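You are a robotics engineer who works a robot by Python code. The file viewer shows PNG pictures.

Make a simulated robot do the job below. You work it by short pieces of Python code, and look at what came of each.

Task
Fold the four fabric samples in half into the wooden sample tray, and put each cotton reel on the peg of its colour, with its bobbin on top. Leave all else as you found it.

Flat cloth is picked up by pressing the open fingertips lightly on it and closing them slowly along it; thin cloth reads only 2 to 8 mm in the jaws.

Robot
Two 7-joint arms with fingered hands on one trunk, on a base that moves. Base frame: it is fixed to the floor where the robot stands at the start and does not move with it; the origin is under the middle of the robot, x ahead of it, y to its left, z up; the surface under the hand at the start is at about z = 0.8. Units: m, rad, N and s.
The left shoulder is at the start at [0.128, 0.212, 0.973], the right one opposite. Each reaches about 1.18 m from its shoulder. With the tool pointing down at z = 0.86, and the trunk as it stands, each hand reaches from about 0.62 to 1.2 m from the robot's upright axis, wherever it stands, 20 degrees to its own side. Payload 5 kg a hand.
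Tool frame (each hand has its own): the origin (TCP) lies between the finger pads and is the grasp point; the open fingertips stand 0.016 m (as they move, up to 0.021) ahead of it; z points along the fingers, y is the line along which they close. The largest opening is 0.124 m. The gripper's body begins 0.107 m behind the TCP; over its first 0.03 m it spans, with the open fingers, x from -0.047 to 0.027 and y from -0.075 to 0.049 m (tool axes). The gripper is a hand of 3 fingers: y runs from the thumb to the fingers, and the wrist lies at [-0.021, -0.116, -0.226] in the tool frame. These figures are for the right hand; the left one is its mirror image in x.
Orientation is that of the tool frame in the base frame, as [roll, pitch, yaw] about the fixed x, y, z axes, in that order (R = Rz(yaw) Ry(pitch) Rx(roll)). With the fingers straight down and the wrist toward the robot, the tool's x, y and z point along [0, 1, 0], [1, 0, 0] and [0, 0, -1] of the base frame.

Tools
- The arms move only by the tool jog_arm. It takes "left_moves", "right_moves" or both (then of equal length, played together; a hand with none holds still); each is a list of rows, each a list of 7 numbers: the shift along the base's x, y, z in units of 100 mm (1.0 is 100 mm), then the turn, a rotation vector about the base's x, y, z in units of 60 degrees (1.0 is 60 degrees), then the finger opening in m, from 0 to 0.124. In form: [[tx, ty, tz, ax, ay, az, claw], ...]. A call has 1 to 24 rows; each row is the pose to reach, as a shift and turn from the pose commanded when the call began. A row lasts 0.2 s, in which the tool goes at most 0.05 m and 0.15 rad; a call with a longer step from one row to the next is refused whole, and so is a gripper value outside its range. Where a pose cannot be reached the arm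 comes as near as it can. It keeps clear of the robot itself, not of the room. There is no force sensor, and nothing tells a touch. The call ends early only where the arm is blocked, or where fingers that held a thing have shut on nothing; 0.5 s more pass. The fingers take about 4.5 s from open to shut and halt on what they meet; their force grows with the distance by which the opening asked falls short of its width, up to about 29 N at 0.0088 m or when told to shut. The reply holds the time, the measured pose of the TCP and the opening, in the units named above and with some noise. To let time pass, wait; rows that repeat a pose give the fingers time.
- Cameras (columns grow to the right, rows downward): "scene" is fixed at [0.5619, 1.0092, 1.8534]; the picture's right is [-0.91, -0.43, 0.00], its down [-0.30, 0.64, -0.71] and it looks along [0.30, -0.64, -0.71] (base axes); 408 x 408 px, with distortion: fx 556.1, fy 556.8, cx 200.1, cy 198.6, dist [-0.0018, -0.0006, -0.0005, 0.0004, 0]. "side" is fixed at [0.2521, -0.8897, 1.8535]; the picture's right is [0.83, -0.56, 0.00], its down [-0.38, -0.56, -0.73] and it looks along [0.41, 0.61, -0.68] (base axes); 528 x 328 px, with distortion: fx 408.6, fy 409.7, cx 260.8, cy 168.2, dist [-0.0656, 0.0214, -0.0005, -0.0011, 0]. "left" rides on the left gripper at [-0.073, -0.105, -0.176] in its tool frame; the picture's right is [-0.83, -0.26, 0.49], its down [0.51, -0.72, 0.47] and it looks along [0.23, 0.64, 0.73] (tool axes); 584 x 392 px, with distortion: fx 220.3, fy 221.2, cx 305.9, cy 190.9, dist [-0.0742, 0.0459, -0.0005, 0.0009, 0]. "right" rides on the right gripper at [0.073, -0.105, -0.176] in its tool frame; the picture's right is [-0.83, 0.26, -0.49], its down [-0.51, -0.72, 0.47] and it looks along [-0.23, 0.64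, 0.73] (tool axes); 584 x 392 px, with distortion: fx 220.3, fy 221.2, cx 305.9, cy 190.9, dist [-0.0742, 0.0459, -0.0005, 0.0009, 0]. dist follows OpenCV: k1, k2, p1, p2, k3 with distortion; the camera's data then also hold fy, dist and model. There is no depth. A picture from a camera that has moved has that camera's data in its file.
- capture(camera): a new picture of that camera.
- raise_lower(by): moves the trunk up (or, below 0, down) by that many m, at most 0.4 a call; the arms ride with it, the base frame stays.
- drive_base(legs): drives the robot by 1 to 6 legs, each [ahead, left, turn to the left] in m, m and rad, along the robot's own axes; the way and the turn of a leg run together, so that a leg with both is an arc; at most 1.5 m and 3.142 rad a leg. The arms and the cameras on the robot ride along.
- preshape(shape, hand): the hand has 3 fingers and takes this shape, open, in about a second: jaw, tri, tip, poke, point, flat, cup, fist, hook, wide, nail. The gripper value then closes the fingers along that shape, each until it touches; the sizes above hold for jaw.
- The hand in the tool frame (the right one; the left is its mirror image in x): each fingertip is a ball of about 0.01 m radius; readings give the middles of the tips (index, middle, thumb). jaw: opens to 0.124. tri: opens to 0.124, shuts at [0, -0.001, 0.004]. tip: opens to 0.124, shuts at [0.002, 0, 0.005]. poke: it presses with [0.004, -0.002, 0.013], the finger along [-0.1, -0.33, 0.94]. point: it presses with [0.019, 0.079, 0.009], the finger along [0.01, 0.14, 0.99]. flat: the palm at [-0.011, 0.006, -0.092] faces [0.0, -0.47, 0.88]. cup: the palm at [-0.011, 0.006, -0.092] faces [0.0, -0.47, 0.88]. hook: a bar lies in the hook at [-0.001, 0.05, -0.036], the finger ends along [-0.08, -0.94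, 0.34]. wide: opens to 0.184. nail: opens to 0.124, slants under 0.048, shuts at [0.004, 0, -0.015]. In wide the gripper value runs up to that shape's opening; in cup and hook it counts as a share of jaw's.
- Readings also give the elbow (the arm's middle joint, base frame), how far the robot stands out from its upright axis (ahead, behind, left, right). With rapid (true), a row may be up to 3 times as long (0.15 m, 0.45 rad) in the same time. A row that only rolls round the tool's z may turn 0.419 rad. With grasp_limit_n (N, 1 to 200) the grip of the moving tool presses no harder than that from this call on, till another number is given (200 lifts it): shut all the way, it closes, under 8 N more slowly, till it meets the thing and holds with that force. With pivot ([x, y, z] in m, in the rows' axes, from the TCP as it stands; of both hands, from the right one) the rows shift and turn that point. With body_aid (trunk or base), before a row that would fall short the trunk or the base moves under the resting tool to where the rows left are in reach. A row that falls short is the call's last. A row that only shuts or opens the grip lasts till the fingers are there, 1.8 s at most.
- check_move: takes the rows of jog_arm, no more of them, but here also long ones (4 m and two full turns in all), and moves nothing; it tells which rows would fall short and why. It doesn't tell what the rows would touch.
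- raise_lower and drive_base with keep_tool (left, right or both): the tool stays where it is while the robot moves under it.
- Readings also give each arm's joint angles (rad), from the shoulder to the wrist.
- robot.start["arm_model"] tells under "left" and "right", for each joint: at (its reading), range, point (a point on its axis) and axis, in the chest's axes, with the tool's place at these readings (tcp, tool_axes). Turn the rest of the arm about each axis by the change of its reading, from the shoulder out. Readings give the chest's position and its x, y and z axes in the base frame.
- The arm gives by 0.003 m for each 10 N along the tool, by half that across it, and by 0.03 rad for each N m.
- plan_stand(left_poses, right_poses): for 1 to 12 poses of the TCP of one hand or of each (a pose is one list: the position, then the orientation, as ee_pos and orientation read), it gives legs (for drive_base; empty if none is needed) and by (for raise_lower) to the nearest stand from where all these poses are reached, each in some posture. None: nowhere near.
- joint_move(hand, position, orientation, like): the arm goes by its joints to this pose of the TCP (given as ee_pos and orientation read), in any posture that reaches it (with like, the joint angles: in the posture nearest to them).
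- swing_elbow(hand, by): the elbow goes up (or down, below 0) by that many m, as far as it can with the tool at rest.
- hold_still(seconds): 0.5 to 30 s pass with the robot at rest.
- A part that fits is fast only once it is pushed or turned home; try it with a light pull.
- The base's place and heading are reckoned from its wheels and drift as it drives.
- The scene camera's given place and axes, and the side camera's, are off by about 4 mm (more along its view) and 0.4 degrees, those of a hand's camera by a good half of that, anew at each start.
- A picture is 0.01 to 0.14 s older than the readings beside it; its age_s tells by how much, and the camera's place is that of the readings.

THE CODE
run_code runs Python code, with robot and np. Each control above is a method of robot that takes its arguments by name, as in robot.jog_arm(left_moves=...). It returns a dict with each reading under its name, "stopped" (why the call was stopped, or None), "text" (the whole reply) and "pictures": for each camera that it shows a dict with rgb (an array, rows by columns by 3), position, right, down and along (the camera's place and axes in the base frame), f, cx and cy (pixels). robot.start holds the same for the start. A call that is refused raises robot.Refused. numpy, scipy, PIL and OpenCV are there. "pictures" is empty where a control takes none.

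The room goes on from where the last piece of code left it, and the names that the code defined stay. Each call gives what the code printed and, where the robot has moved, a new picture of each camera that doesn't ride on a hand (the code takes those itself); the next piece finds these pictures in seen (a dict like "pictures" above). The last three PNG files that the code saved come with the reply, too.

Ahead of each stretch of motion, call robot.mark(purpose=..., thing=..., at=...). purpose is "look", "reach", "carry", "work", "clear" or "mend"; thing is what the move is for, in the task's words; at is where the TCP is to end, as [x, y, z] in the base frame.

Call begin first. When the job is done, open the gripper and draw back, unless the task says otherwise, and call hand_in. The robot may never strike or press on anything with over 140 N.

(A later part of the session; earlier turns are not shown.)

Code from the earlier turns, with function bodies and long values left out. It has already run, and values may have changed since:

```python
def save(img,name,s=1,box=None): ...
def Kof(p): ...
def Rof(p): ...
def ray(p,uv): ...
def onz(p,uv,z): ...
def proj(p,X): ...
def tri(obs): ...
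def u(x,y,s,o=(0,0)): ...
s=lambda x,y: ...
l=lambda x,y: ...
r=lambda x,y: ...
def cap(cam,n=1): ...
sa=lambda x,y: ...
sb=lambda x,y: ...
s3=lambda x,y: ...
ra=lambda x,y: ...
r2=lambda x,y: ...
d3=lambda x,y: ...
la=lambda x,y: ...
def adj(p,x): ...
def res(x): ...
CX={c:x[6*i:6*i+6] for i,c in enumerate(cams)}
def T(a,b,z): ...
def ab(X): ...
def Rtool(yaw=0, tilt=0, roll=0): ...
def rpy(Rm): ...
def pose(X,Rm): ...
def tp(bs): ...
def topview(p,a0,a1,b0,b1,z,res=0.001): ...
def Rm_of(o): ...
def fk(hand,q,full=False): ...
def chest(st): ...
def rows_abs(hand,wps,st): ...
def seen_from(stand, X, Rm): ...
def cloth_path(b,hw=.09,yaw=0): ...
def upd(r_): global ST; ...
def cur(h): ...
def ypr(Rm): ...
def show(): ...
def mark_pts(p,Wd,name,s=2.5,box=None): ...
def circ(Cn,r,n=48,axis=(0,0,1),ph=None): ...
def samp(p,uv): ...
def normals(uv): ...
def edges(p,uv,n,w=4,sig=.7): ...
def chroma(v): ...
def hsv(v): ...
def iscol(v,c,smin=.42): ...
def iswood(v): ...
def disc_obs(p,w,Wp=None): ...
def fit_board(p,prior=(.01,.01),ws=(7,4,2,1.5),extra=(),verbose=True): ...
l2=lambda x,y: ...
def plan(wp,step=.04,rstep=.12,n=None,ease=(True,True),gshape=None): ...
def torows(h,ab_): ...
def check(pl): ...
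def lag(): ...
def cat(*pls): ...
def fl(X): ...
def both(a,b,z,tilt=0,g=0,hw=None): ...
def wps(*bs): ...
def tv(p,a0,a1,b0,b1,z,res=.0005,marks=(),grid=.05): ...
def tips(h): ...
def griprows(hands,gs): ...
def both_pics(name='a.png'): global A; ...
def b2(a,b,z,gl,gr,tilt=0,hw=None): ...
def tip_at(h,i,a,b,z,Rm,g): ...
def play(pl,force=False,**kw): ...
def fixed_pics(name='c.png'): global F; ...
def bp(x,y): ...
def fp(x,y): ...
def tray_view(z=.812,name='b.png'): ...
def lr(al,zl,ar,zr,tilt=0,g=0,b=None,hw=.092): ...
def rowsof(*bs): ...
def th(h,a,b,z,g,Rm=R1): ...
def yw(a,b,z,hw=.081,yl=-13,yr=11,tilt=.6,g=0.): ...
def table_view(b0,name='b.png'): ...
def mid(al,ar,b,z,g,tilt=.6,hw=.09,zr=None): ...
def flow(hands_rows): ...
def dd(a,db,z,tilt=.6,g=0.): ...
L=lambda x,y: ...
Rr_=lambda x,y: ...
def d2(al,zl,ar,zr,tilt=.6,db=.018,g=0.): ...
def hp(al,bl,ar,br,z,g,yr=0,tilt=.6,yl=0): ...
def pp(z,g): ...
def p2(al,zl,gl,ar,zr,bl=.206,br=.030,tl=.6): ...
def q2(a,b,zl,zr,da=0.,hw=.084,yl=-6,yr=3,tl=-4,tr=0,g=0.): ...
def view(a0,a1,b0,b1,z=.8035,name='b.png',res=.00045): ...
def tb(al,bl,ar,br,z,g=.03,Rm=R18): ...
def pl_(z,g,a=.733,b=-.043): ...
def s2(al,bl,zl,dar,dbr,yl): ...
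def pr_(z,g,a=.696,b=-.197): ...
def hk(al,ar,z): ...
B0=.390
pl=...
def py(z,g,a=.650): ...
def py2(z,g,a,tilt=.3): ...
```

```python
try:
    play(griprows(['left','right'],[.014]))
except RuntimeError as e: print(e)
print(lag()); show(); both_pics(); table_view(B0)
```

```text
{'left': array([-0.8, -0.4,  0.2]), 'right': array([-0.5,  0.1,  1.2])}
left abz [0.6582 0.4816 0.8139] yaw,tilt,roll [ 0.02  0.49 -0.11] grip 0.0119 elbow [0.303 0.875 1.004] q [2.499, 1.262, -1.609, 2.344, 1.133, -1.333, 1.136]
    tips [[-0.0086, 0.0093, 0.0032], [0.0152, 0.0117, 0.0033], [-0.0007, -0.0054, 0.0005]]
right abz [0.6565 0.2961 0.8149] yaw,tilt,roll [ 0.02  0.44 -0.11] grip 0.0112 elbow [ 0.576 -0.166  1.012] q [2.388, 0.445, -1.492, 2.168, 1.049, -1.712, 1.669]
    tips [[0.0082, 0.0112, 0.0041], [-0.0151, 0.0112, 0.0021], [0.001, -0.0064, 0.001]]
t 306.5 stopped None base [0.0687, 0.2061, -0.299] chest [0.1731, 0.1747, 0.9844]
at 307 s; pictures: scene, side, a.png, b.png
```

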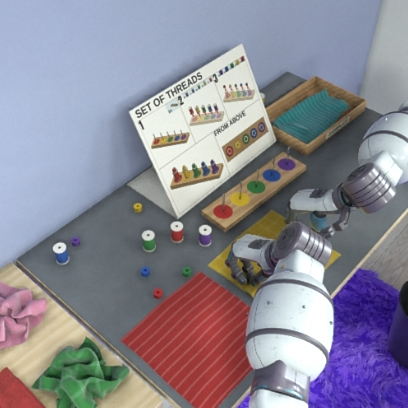

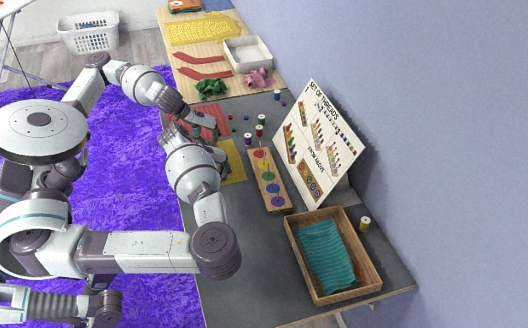

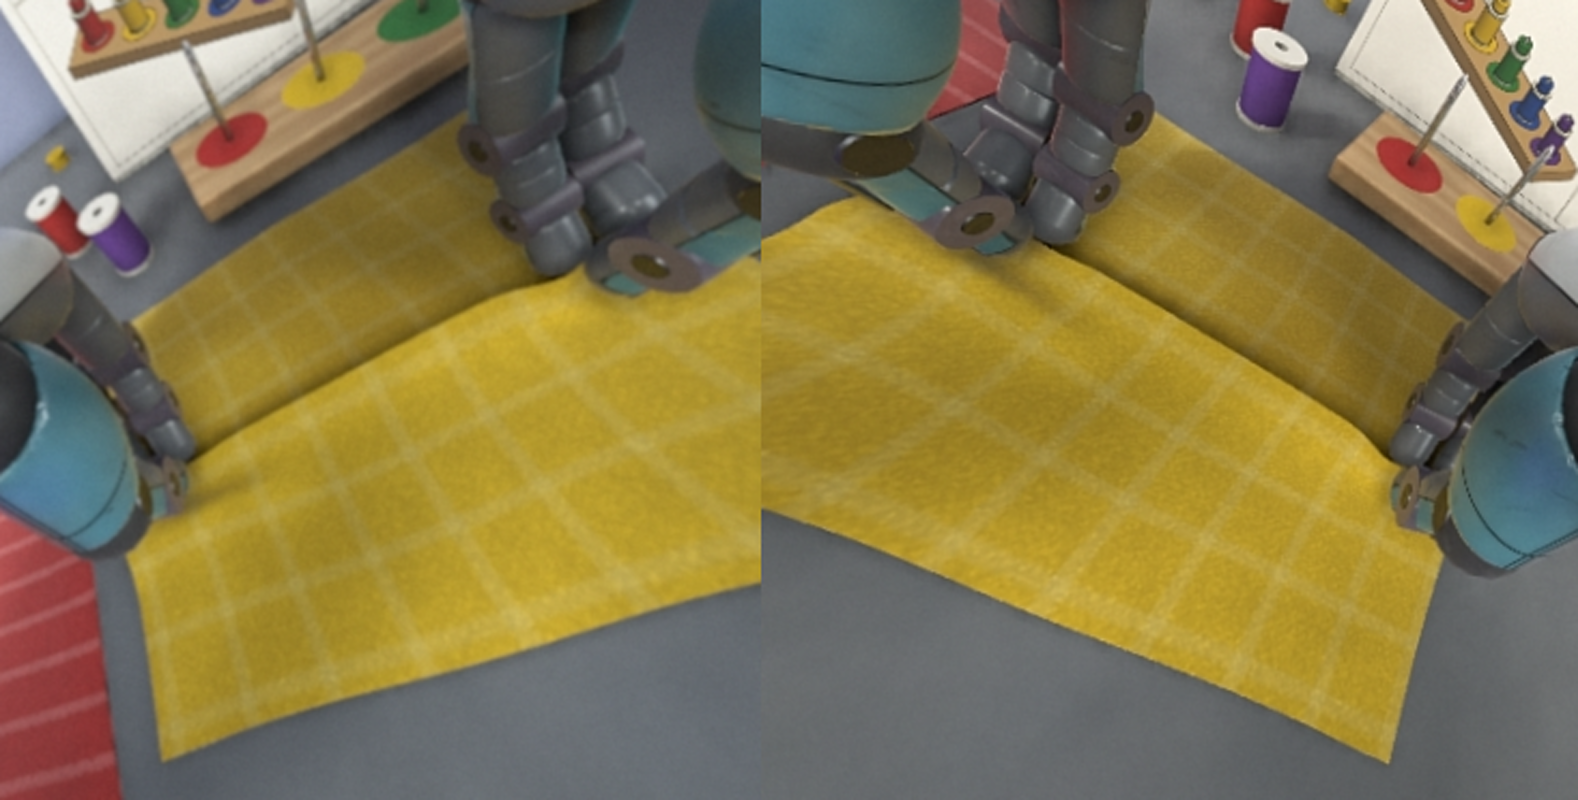

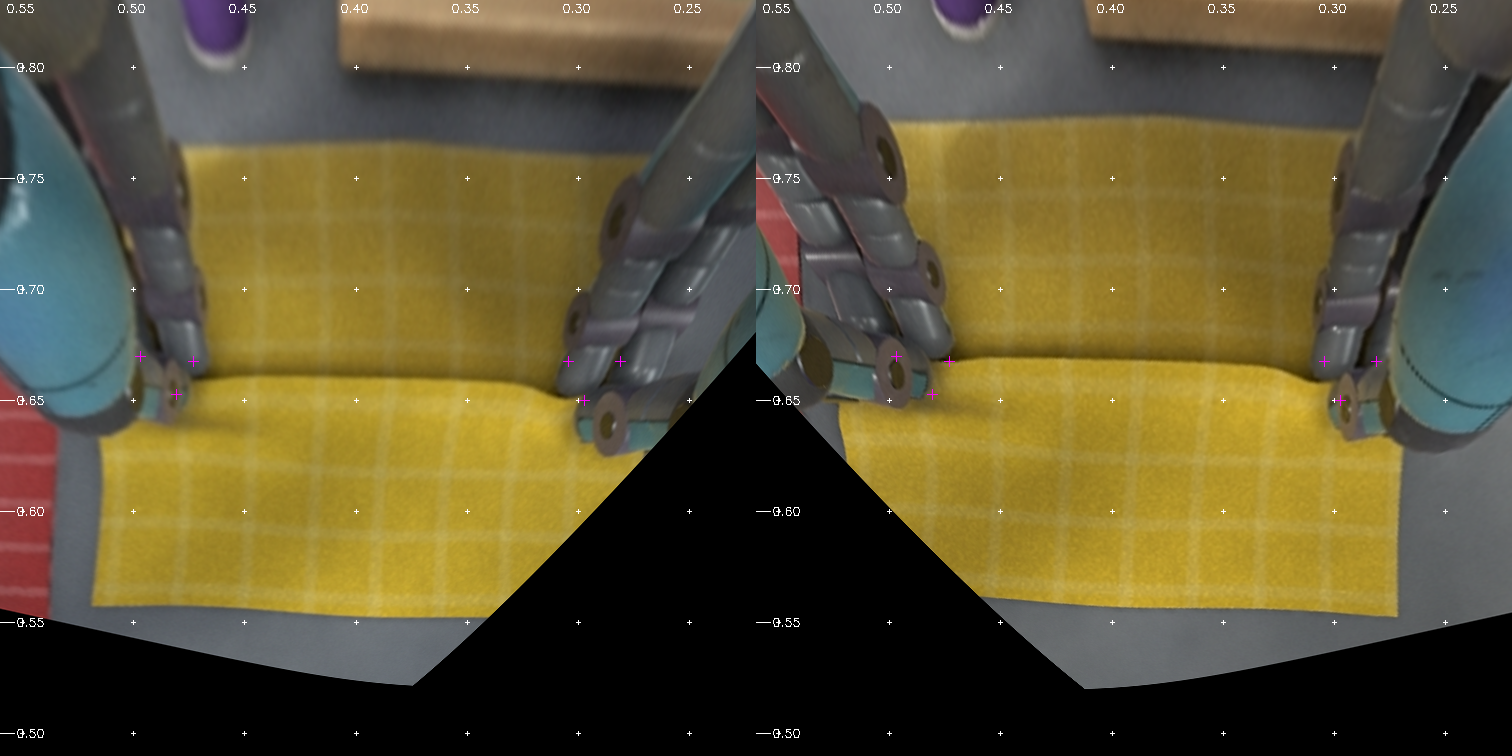

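```python
def pz(a,z,g,tilt): return mid(a,a-.003,B0-.001,z,g,tilt,.093)
robot.mark(purpose='mend',thing='yellow fabric sample',at=list(T(.632,B0,.8156)))
try:
    rows=[pz(.659,z,.06,t) for z,t in zip((.818,.822,.825,.827,.828,.828,.828,.827,.825,.822,.8185,.8156,.8156),(.5,.8,1.2,1.6,2,2.4,2.8,3,3,3,3,3,3))]
    play(rowsof(*rows)); print(lag()); show()
    play(rowsof(*[pz(.659-.027*s,.8156,.06,3) for s in (.15,.4,.65,.87,1)]))
except RuntimeError as e: print(e)
print(lag()); show(); both_pics(); table_view(B0)
```

```text
{'left': array([-0.9, -0.8,  2.5]), 'right': array([-0.9,  0.2,  2. ])}
left abz [0.6581 0.4812 0.8181] yaw,tilt,roll [ 0.02  2.78 -0.11] grip 0.0595 elbow [0.298 0.877 1.003] q [2.485, 1.274, -1.595, 2.365, 1.091, -1.325, 1.15]
    tips [[-0.0093, 0.0399, 0.0049], [0.0153, 0.0391, 0.0056], [0.0012, -0.0394, 0.003]]
right abz [0.6551 0.2962 0.8176] yaw,tilt,roll [0.02 2.73 0.29] grip 0.0577 elbow [ 0.575 -0.167  1.016] q [2.396, 0.445, -1.506, 2.192, 1.014, -1.712, 1.693]
    tips [[0.0085, 0.04, 0.0055], [-0.0152, 0.0395, 0.0048], [-0.0001, -0.0409, 0.0047]]
t 310.1 stopped None base [0.0687, 0.2061, -0.299] chest [0.1725, 0.1745, 0.9852]
{'left': array([ 2. , -0.7,  2.7]), 'right': array([ 1. , -0.3,  2.4])}
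left abz [0.634  0.4813 0.8183] yaw,tilt,roll [ 0.08  3.01 -0.23] grip 0.0598 elbow [0.28  0.883 1.005] q [2.529, 1.311, -1.628, 2.426, 1.094, -1.332, 1.176]
    tips [[-0.0093, 0.0399, 0.0049], [0.0153, 0.0391, 0.0056], [-0.0005, -0.0401, 0.004]]
right abz [0.63   0.2957 0.818 ] yaw,tilt,roll [-0.09  2.78  0.11] grip 0.0592 elbow [ 0.577 -0.162  1.016] q [2.395, 0.436, -1.494, 2.244, 1.025, -1.758, 1.74]
    tips [[0.0085, 0.04, 0.0055], [-0.0152, 0.0395, 0.0048], [-0.0001, -0.0409, 0.0047]]
t 311.6 stopped None base [0.0688, 0.206, -0.299] chest [0.1733, 0.1742, 0.9848]
at 312 s; pictures: scene, side, a.png, b.png
```

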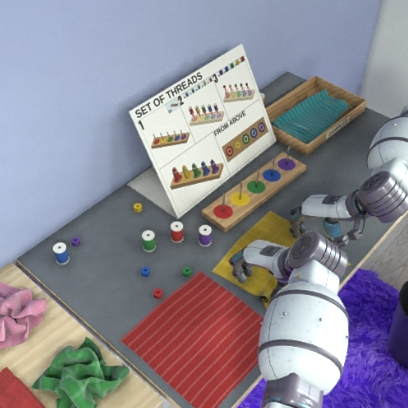

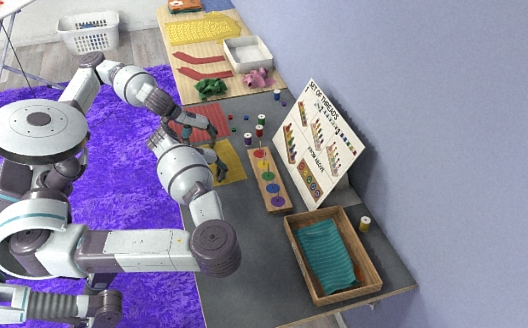

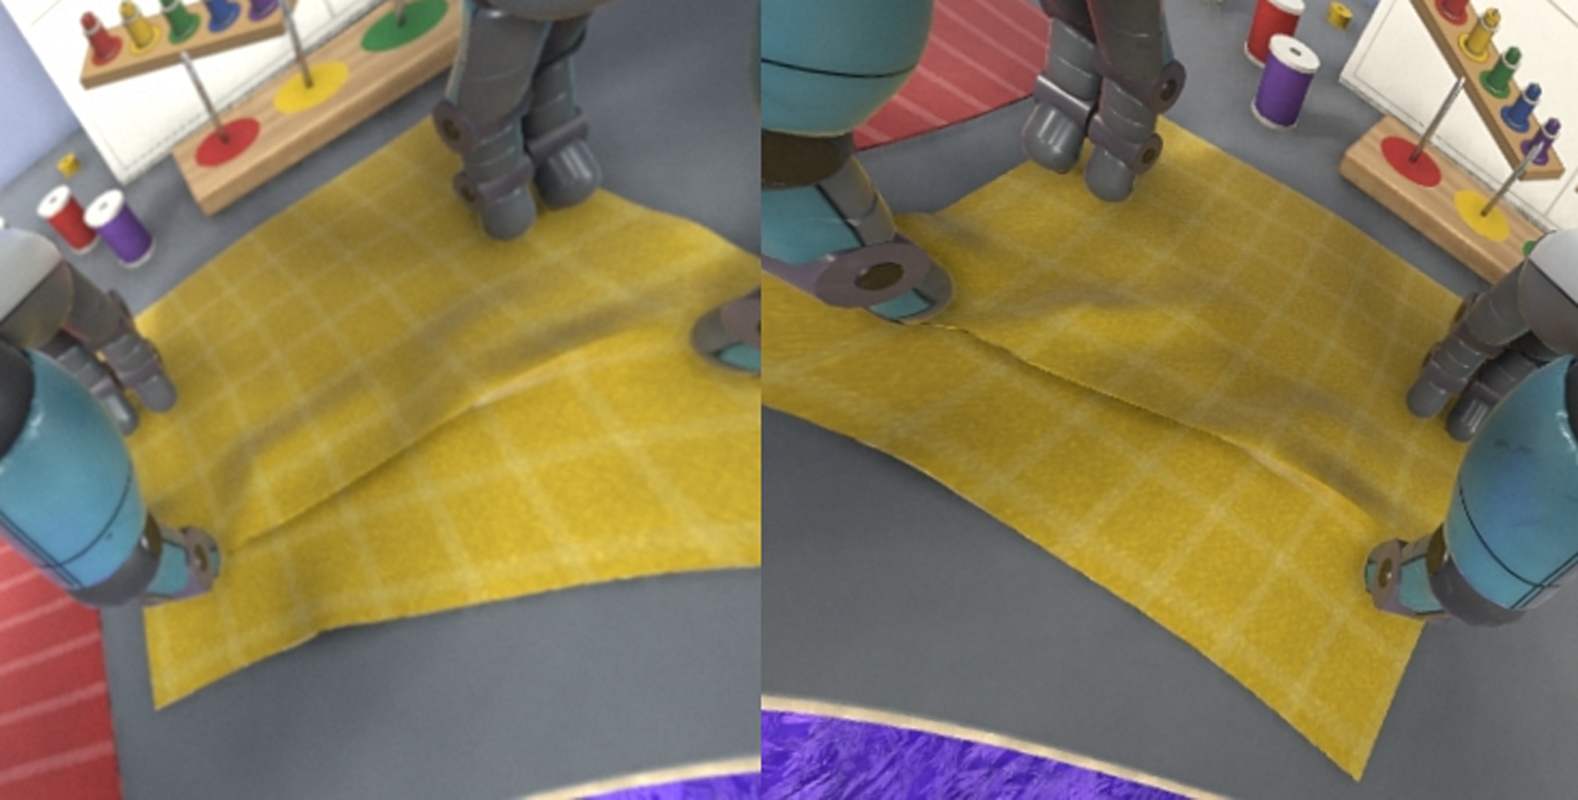

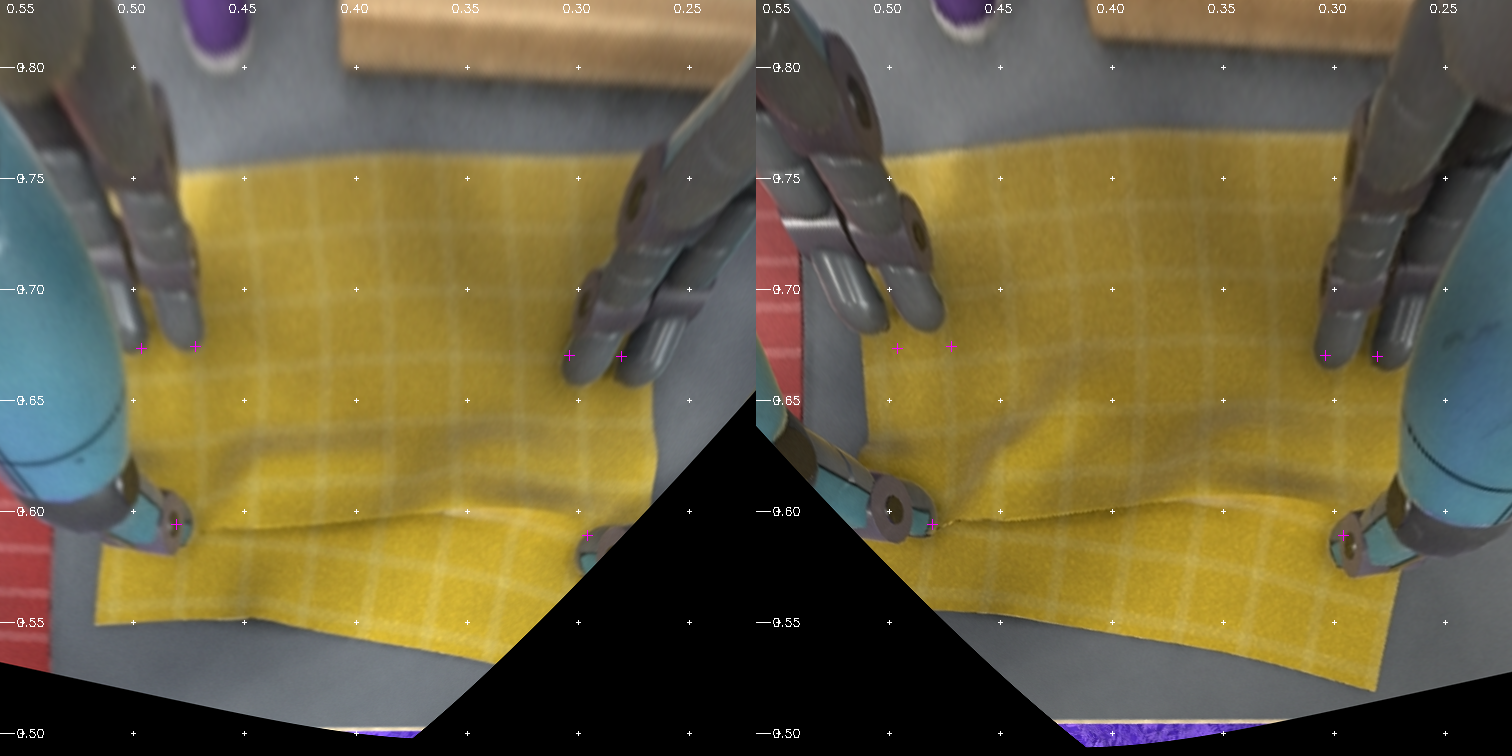

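```python
def pL(a,z,g,tilt): return (T(a,B0+.092,z),Rtool(0,tilt),g)
try:
    pl=plan({'left':[pL(.631,.828,.06,2),pL(.62,.835,.06,.5),pL(.608,.828,.06,-.7),pL(.607,.8165,.06,-.7)]},step=.009)
    pl['left']+=[pL(.607,.8133,.06,-.7)]*2
    play(pl); print(lag()); show(); both_pics(); table_view(B0,'d.png')
    play({'left':[pL(.607,.8131,.104,-.7),pL(.607,.8131,.104,-.7)]})
except RuntimeError as e: print(e)
print(lag()); show(); both_pics(); table_view(B0)
```

```text
{'left': array([-0.2, -0.3,  2.5]), 'right': array([-0.2, -0.3,  2.1])}
left abz [0.6068 0.4817 0.8158] yaw,tilt,roll [ 0.19 -0.21  0.11] grip 0.0602 elbow [0.274 0.886 1.003] q [2.519, 1.326, -1.602, 2.457, 1.157, -1.375, 1.171]
    tips [[-0.0093, 0.0399, 0.0049], [0.0153, 0.0391, 0.0056], [0.0007, -0.0412, 0.0036]]
right abz [0.6288 0.2957 0.8177] yaw,tilt,roll [0.02 2.78 0.  ] grip 0.0598 elbow [ 0.577 -0.162  1.016] q [2.395, 0.436, -1.496, 2.246, 1.025, -1.758, 1.74]
    tips [[0.0085, 0.04, 0.0055], [-0.0152, 0.0395, 0.0048], [-0.0001, -0.0409, 0.0047]]
t 314.4 stopped None base [0.0687, 0.2061, -0.299] chest [0.1725, 0.1743, 0.9854]
{'left': array([ 0.3, -0.7,  2.3]), 'right': array([-0.4, -0.4,  1.8])}
left abz [0.6073 0.4813 0.8154] yaw,tilt,roll [ 0.08 -0.09  0.11] grip 0.0987 elbow [0.274 0.886 1.003] q [2.519, 1.326, -1.602, 2.457, 1.155, -1.375, 1.171]
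    tips [[-0.0084, 0.0548, 0.0067], [0.0154, 0.0671, 0.0056], [0.0, -0.0509, 0.0047]]
right abz [0.6286 0.2956 0.8174] yaw,tilt,roll [0.02 2.78 0.  ] grip 0.0598 elbow [ 0.577 -0.162  1.016] q [2.395, 0.435, -1.496, 2.246, 1.025, -1.758, 1.74]
    tips [[0.0085, 0.04, 0.0055], [-0.0152, 0.0395, 0.0048], [-0.0001, -0.0404, 0.0027]]
t 316.2 stopped None base [0.0687, 0.2061, -0.299] chest [0.1726, 0.1742, 0.9853]
at 316 s; pictures: scene, side, d.png, a.png, b.png
```

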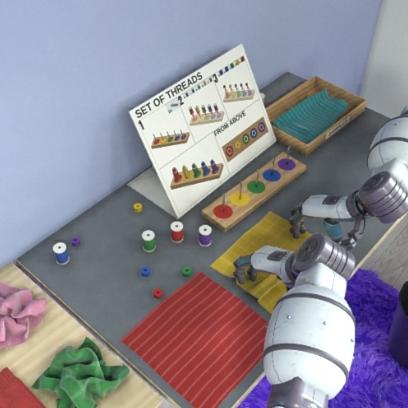

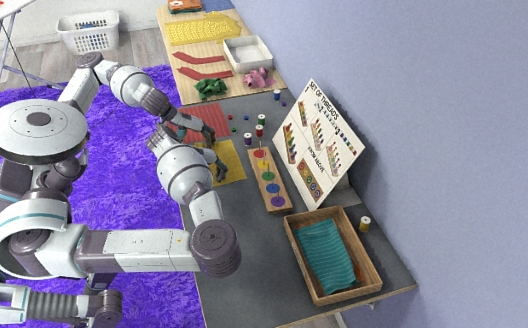

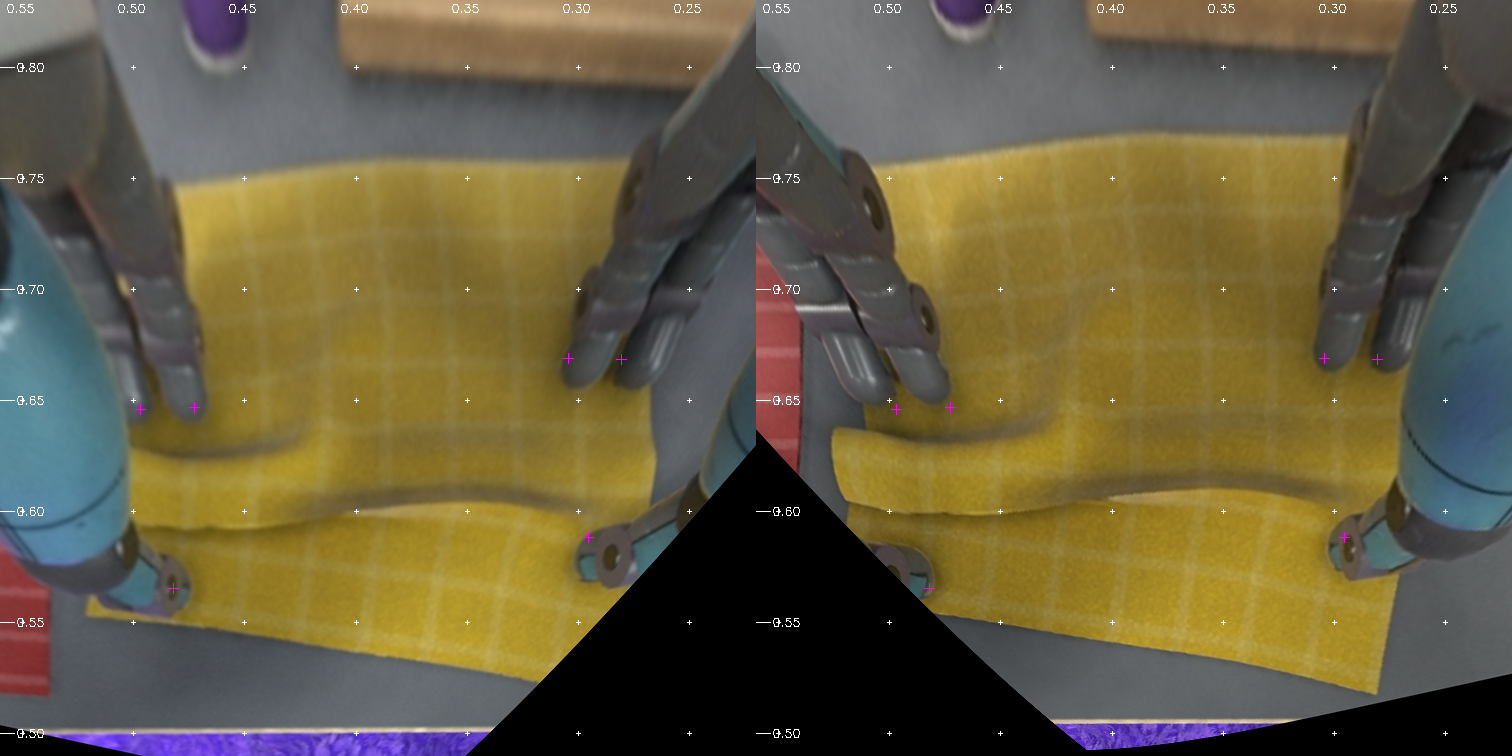

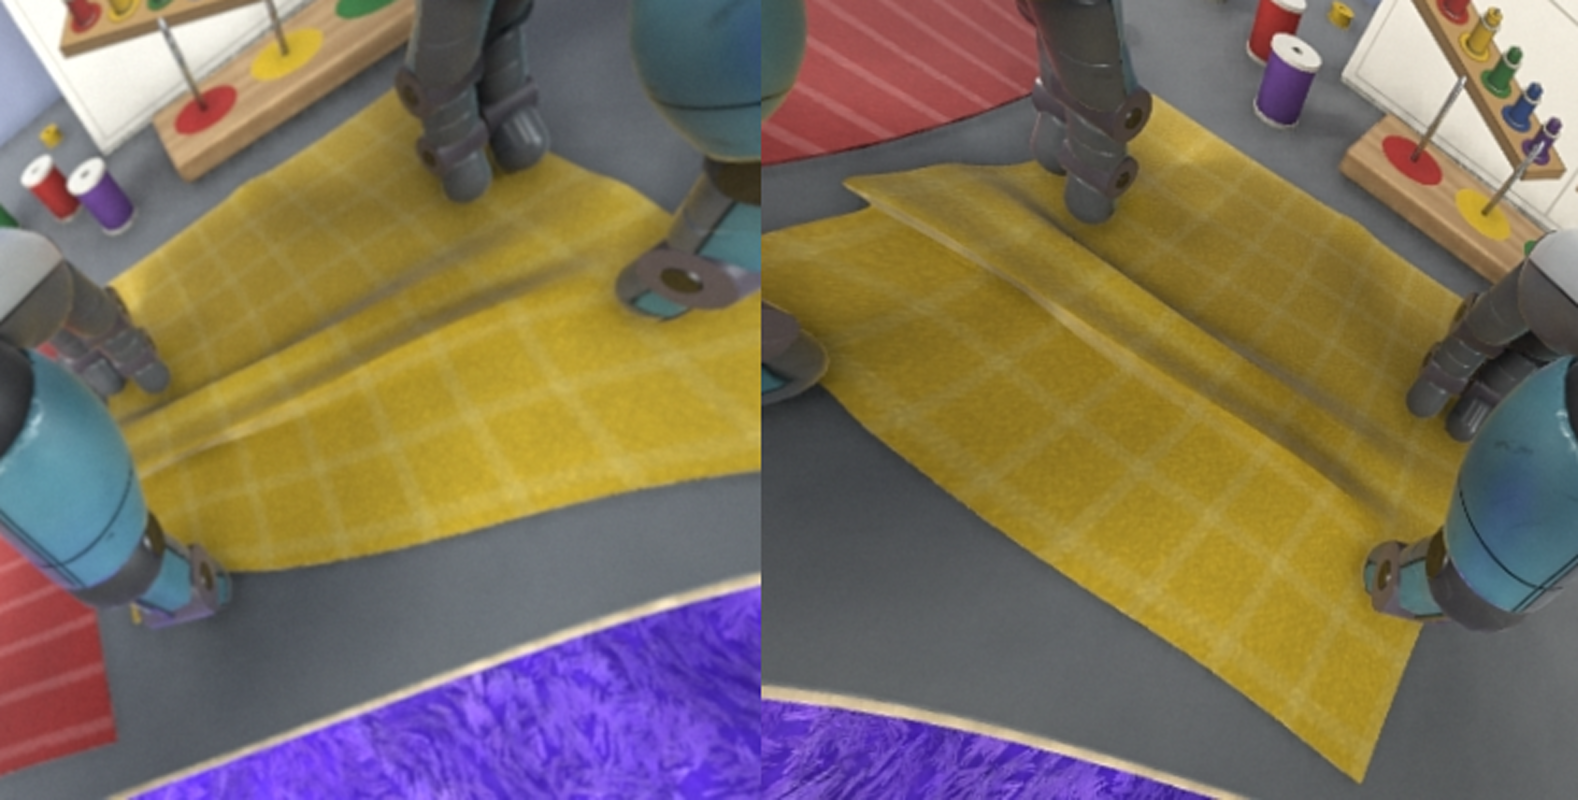

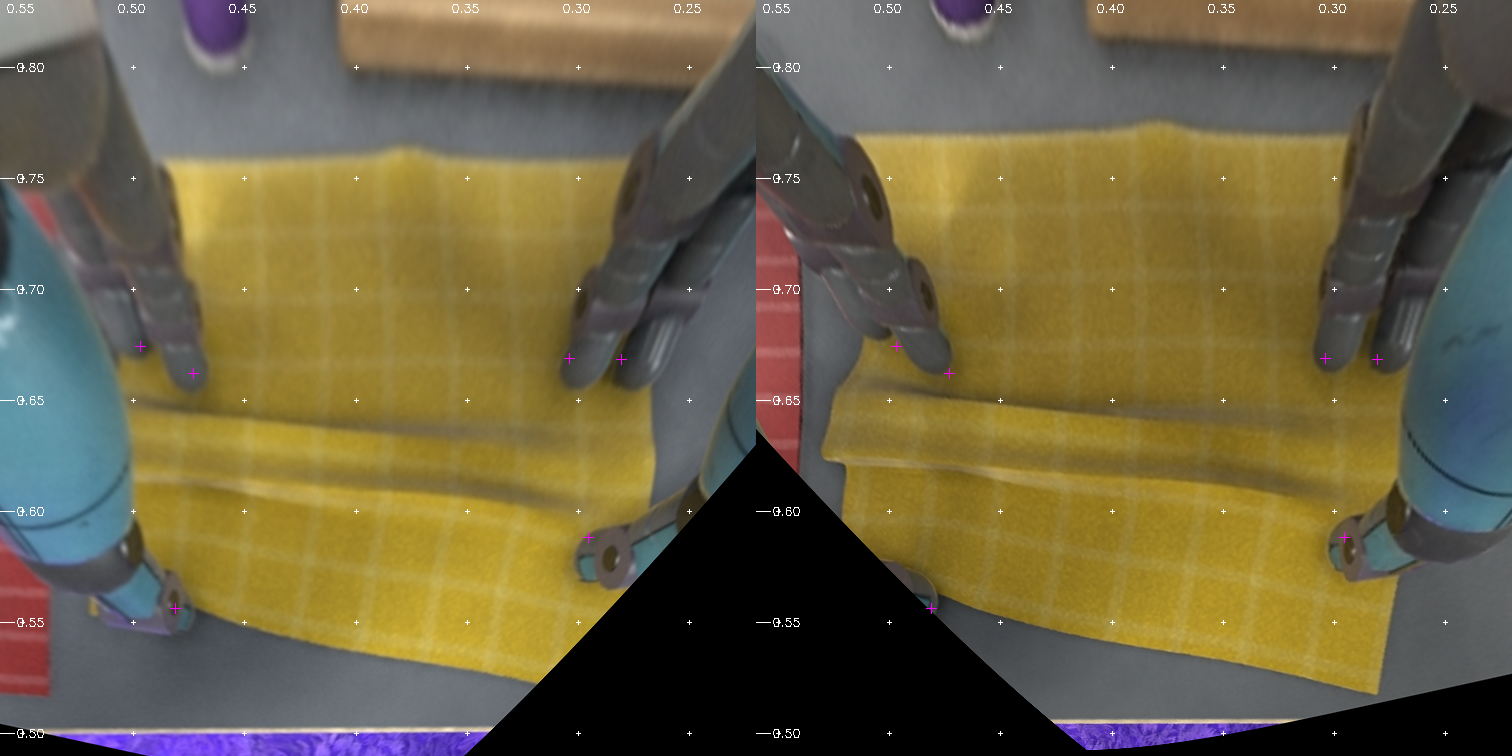

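```python
try:
    pl=plan({'left':[pL(.61,.826,.09,1),pL(.63,.831,.085,2.5),pL(.647,.826,.085,3),pL(.649,.8185,.085,3)]},step=.011)
    pl['left']+=[pL(.649,.8160,.085,3)]*2
    play(pl); print(lag()); show()
    play({'left':[pL(.649-.036*s,.8160,.085,3) for s in (.1,.28,.48,.68,.86,1)]})
except RuntimeError as e: print(e)
print(lag()); show(); both_pics(); table_view(B0)
```

```text
{'left': array([-0.2, -0.6,  1.4]), 'right': array([-0.5, -0.4,  1.6])}
left abz [0.6488 0.4814 0.8174] yaw,tilt,roll [ 0.08  2.67 -0.06] grip 0.0843 elbow [0.291 0.88  1.005] q [2.515, 1.288, -1.627, 2.388, 1.094, -1.323, 1.162]
    tips [[-0.0076, 0.0523, 0.0053], [0.0162, 0.0527, 0.0057], [0.0004, -0.0531, 0.0037]]
right abz [0.6285 0.2956 0.8172] yaw,tilt,roll [0.02 2.78 0.  ] grip 0.0595 elbow [ 0.577 -0.162  1.016] q [2.395, 0.436, -1.496, 2.246, 1.025, -1.758, 1.74]
    tips [[0.0085, 0.04, 0.0055], [-0.0152, 0.0395, 0.0048], [-0.0001, -0.0404, 0.0027]]
t 318.4 stopped None base [0.0687, 0.2061, -0.299] chest [0.1725, 0.1741, 0.9853]
{'left': array([ 1.1, -0.7,  1.6]), 'right': array([-0.4, -0.3,  2.1])}
left abz [0.6141 0.4813 0.8176] yaw,tilt,roll [0.02 2.78 0.  ] grip 0.0851 elbow [0.27  0.887 1.001] q [2.51, 1.335, -1.602, 2.468, 1.1, -1.353, 1.185]
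    tips [[-0.0081, 0.051, 0.0039], [0.0156, 0.0517, 0.0047], [-0.0001, -0.0535, 0.0039]]
right abz [0.6286 0.2957 0.8177] yaw,tilt,roll [0.02 2.67 0.  ] grip 0.0595 elbow [ 0.577 -0.162  1.016] q [2.395, 0.436, -1.494, 2.246, 1.026, -1.758, 1.738]
    tips [[0.0085, 0.04, 0.0055], [-0.0152, 0.0395, 0.0048], [0.0006, -0.0411, 0.0042]]
t 320.0 stopped None base [0.0687, 0.2061, -0.299] chest [0.1727, 0.1742, 0.9852]
at 320 s; pictures: scene, side, a.png, b.png
```

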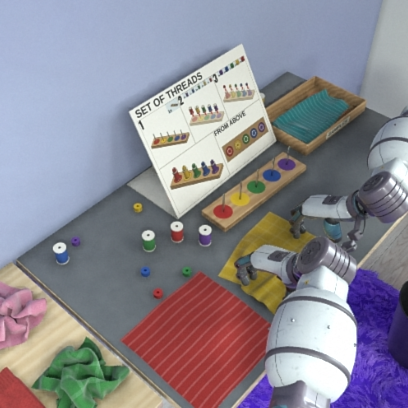

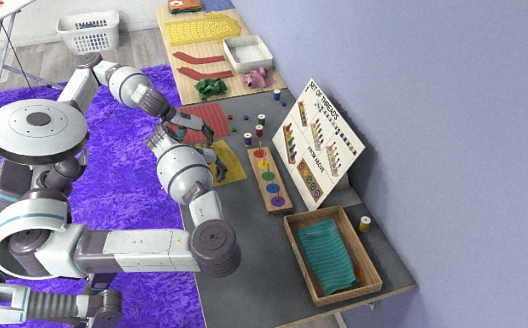

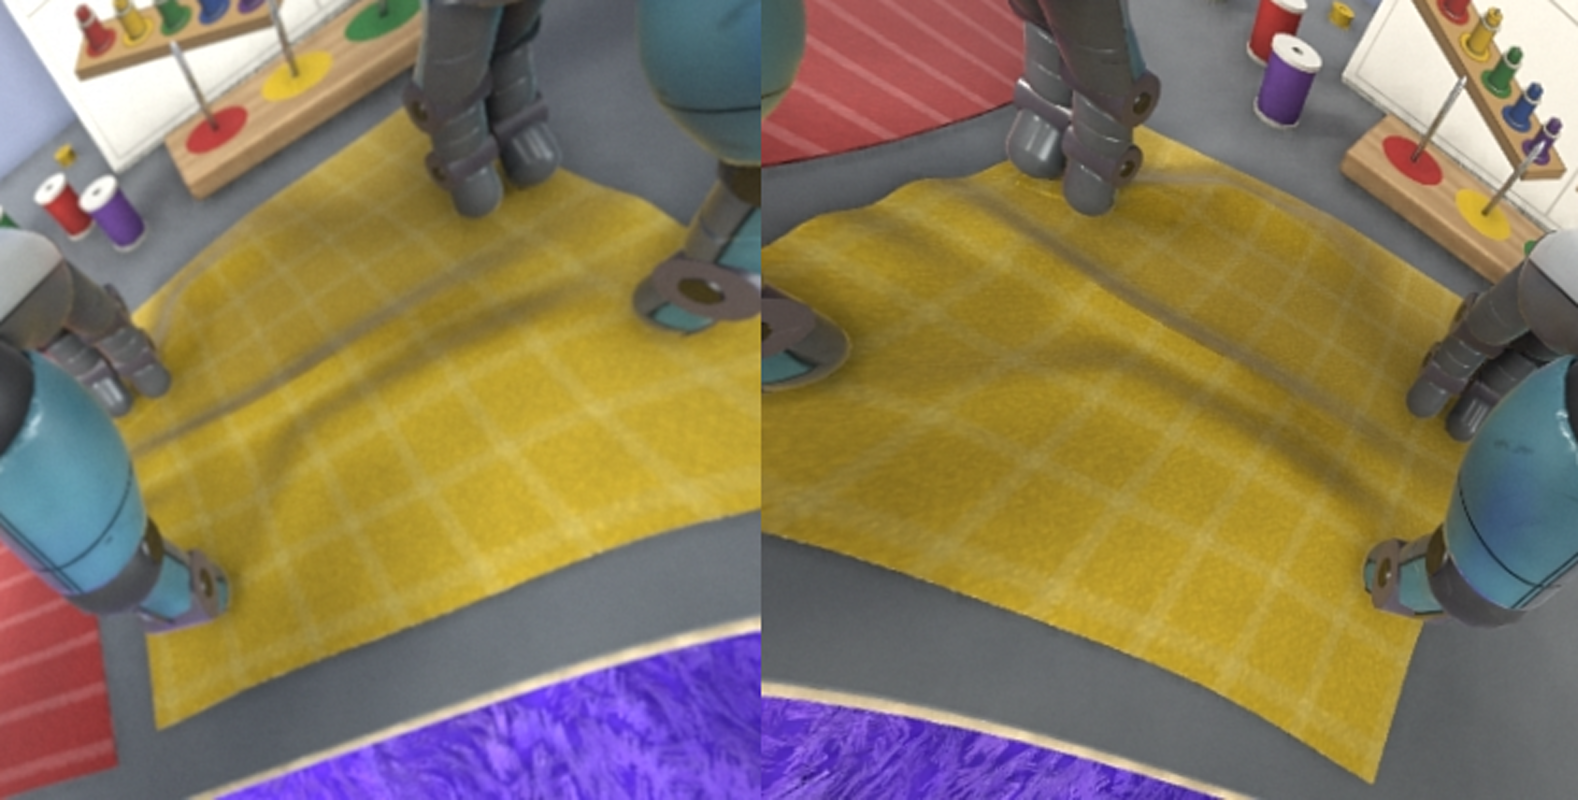

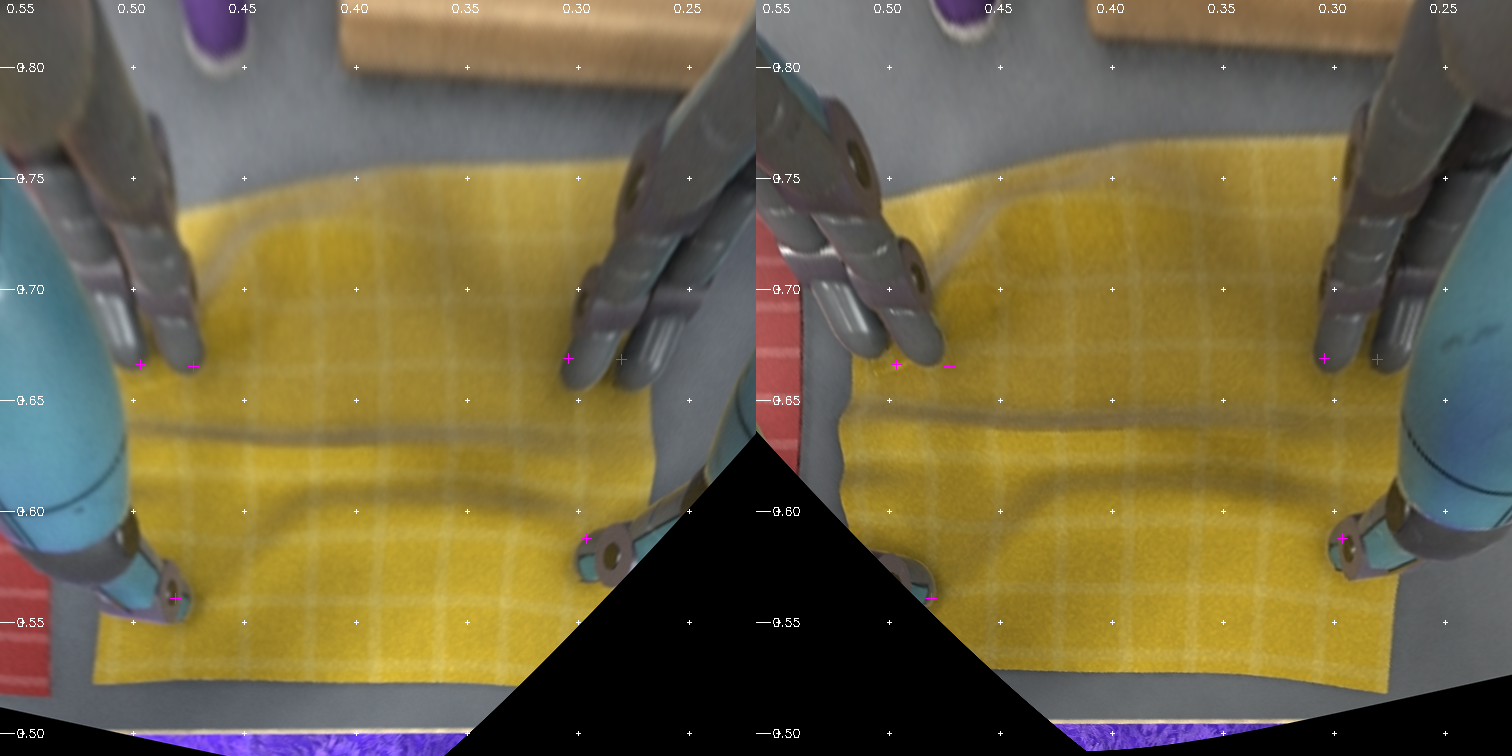

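```python
A={c:cap(c,4) for c in('left','right')}
save(A['right']['rgb'],'d.png',8,(60,50,240,170))
Fc=adj(cap('scene',6),CX['scene']); save(Fc['rgb'],'e.png',10,(205,205,325,315))
```

```text
at 320 s; pictures: d.png, e.png
```

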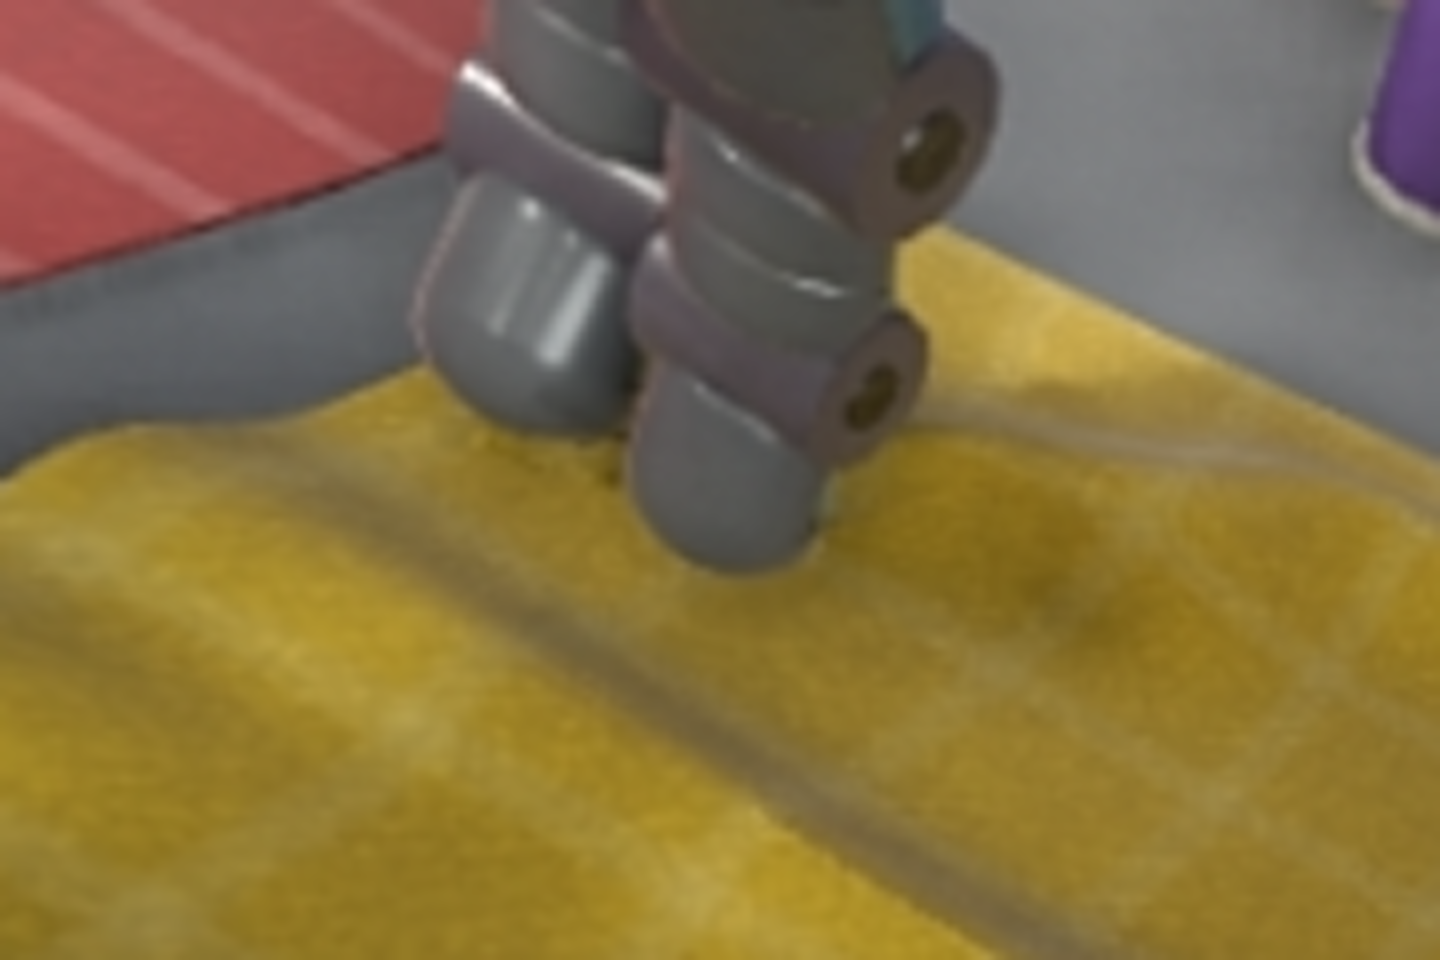

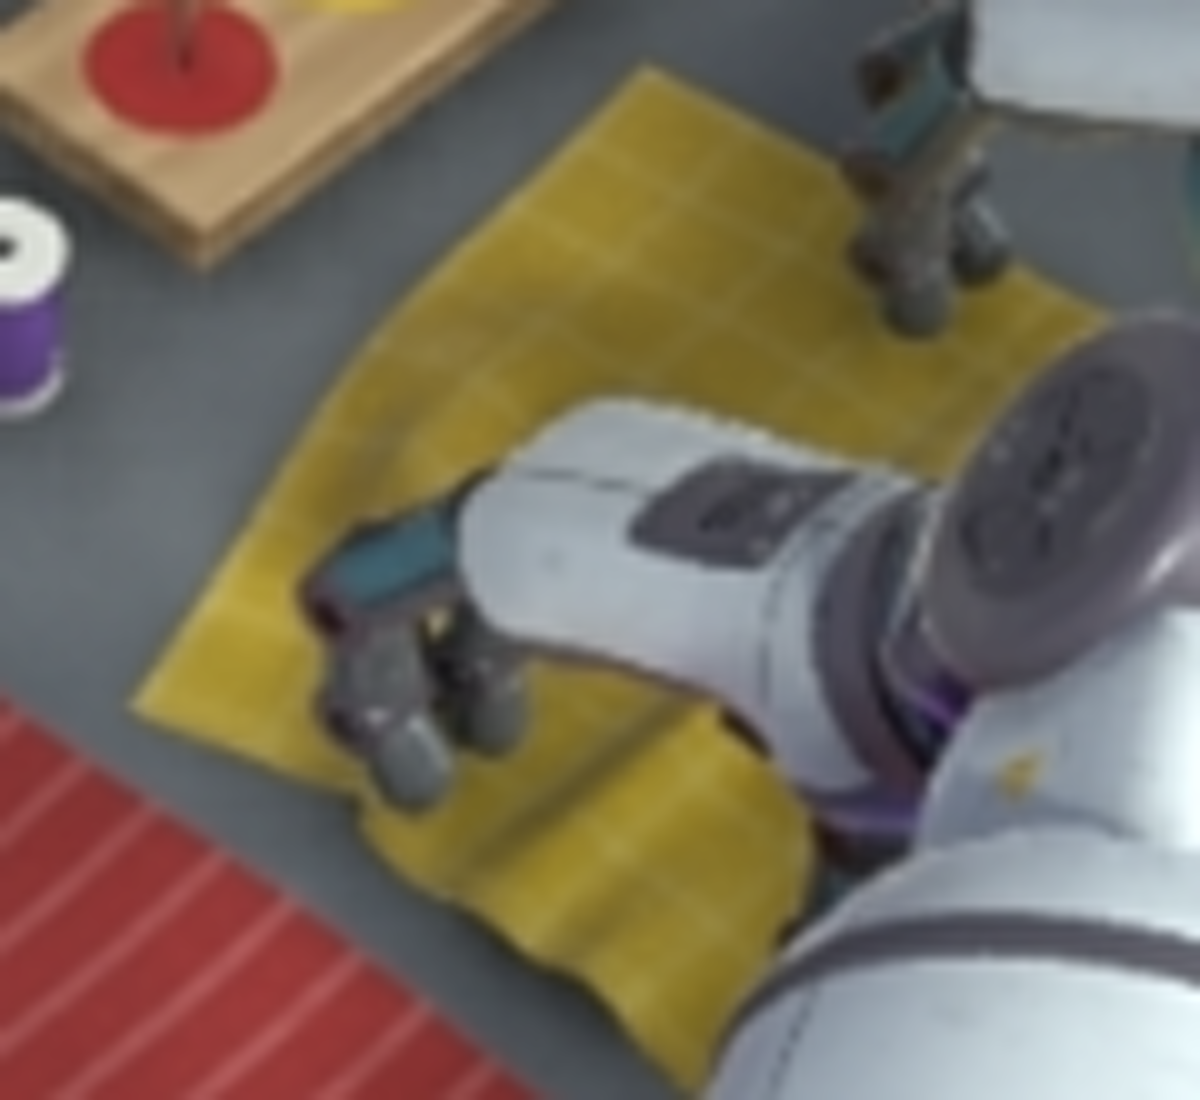

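```python
try:
    pl=plan({'left':[pL(.614,.829,.07,1),pL(.635,.842,.05,-3),pL(.666,.838,.05,-7),pL(.673,.824,.05,-8)]},step=.011)
    play(pl); show(); both_pics(); table_view(B0)
except RuntimeError as e: print(e)
```

```text
left abz [0.673  0.4819 0.8236] yaw,tilt,roll [ 0.02 -7.83 -0.  ] grip 0.0486 elbow [0.333 0.861 1.017] q [2.522, 1.19, -1.6, 2.217, 1.304, -1.4, 1.049]
    tips [[-0.0091, 0.0351, 0.0055], [0.0147, 0.034, 0.0054], [-0.0001, -0.0351, 0.0043]]
right abz [0.6285 0.2959 0.8175] yaw,tilt,roll [0.14 2.67 0.  ] grip 0.0595 elbow [ 0.577 -0.162  1.016] q [2.395, 0.435, -1.494, 2.246, 1.026, -1.758, 1.74]
    tips [[0.0085, 0.04, 0.0055], [-0.0152, 0.0395, 0.0048], [0.0006, -0.0411, 0.0042]]
t 322.9 stopped None base [0.0687, 0.2061, -0.299] chest [0.1728, 0.1743, 0.985]
at 323 s; pictures: scene, side, a.png, b.png
```

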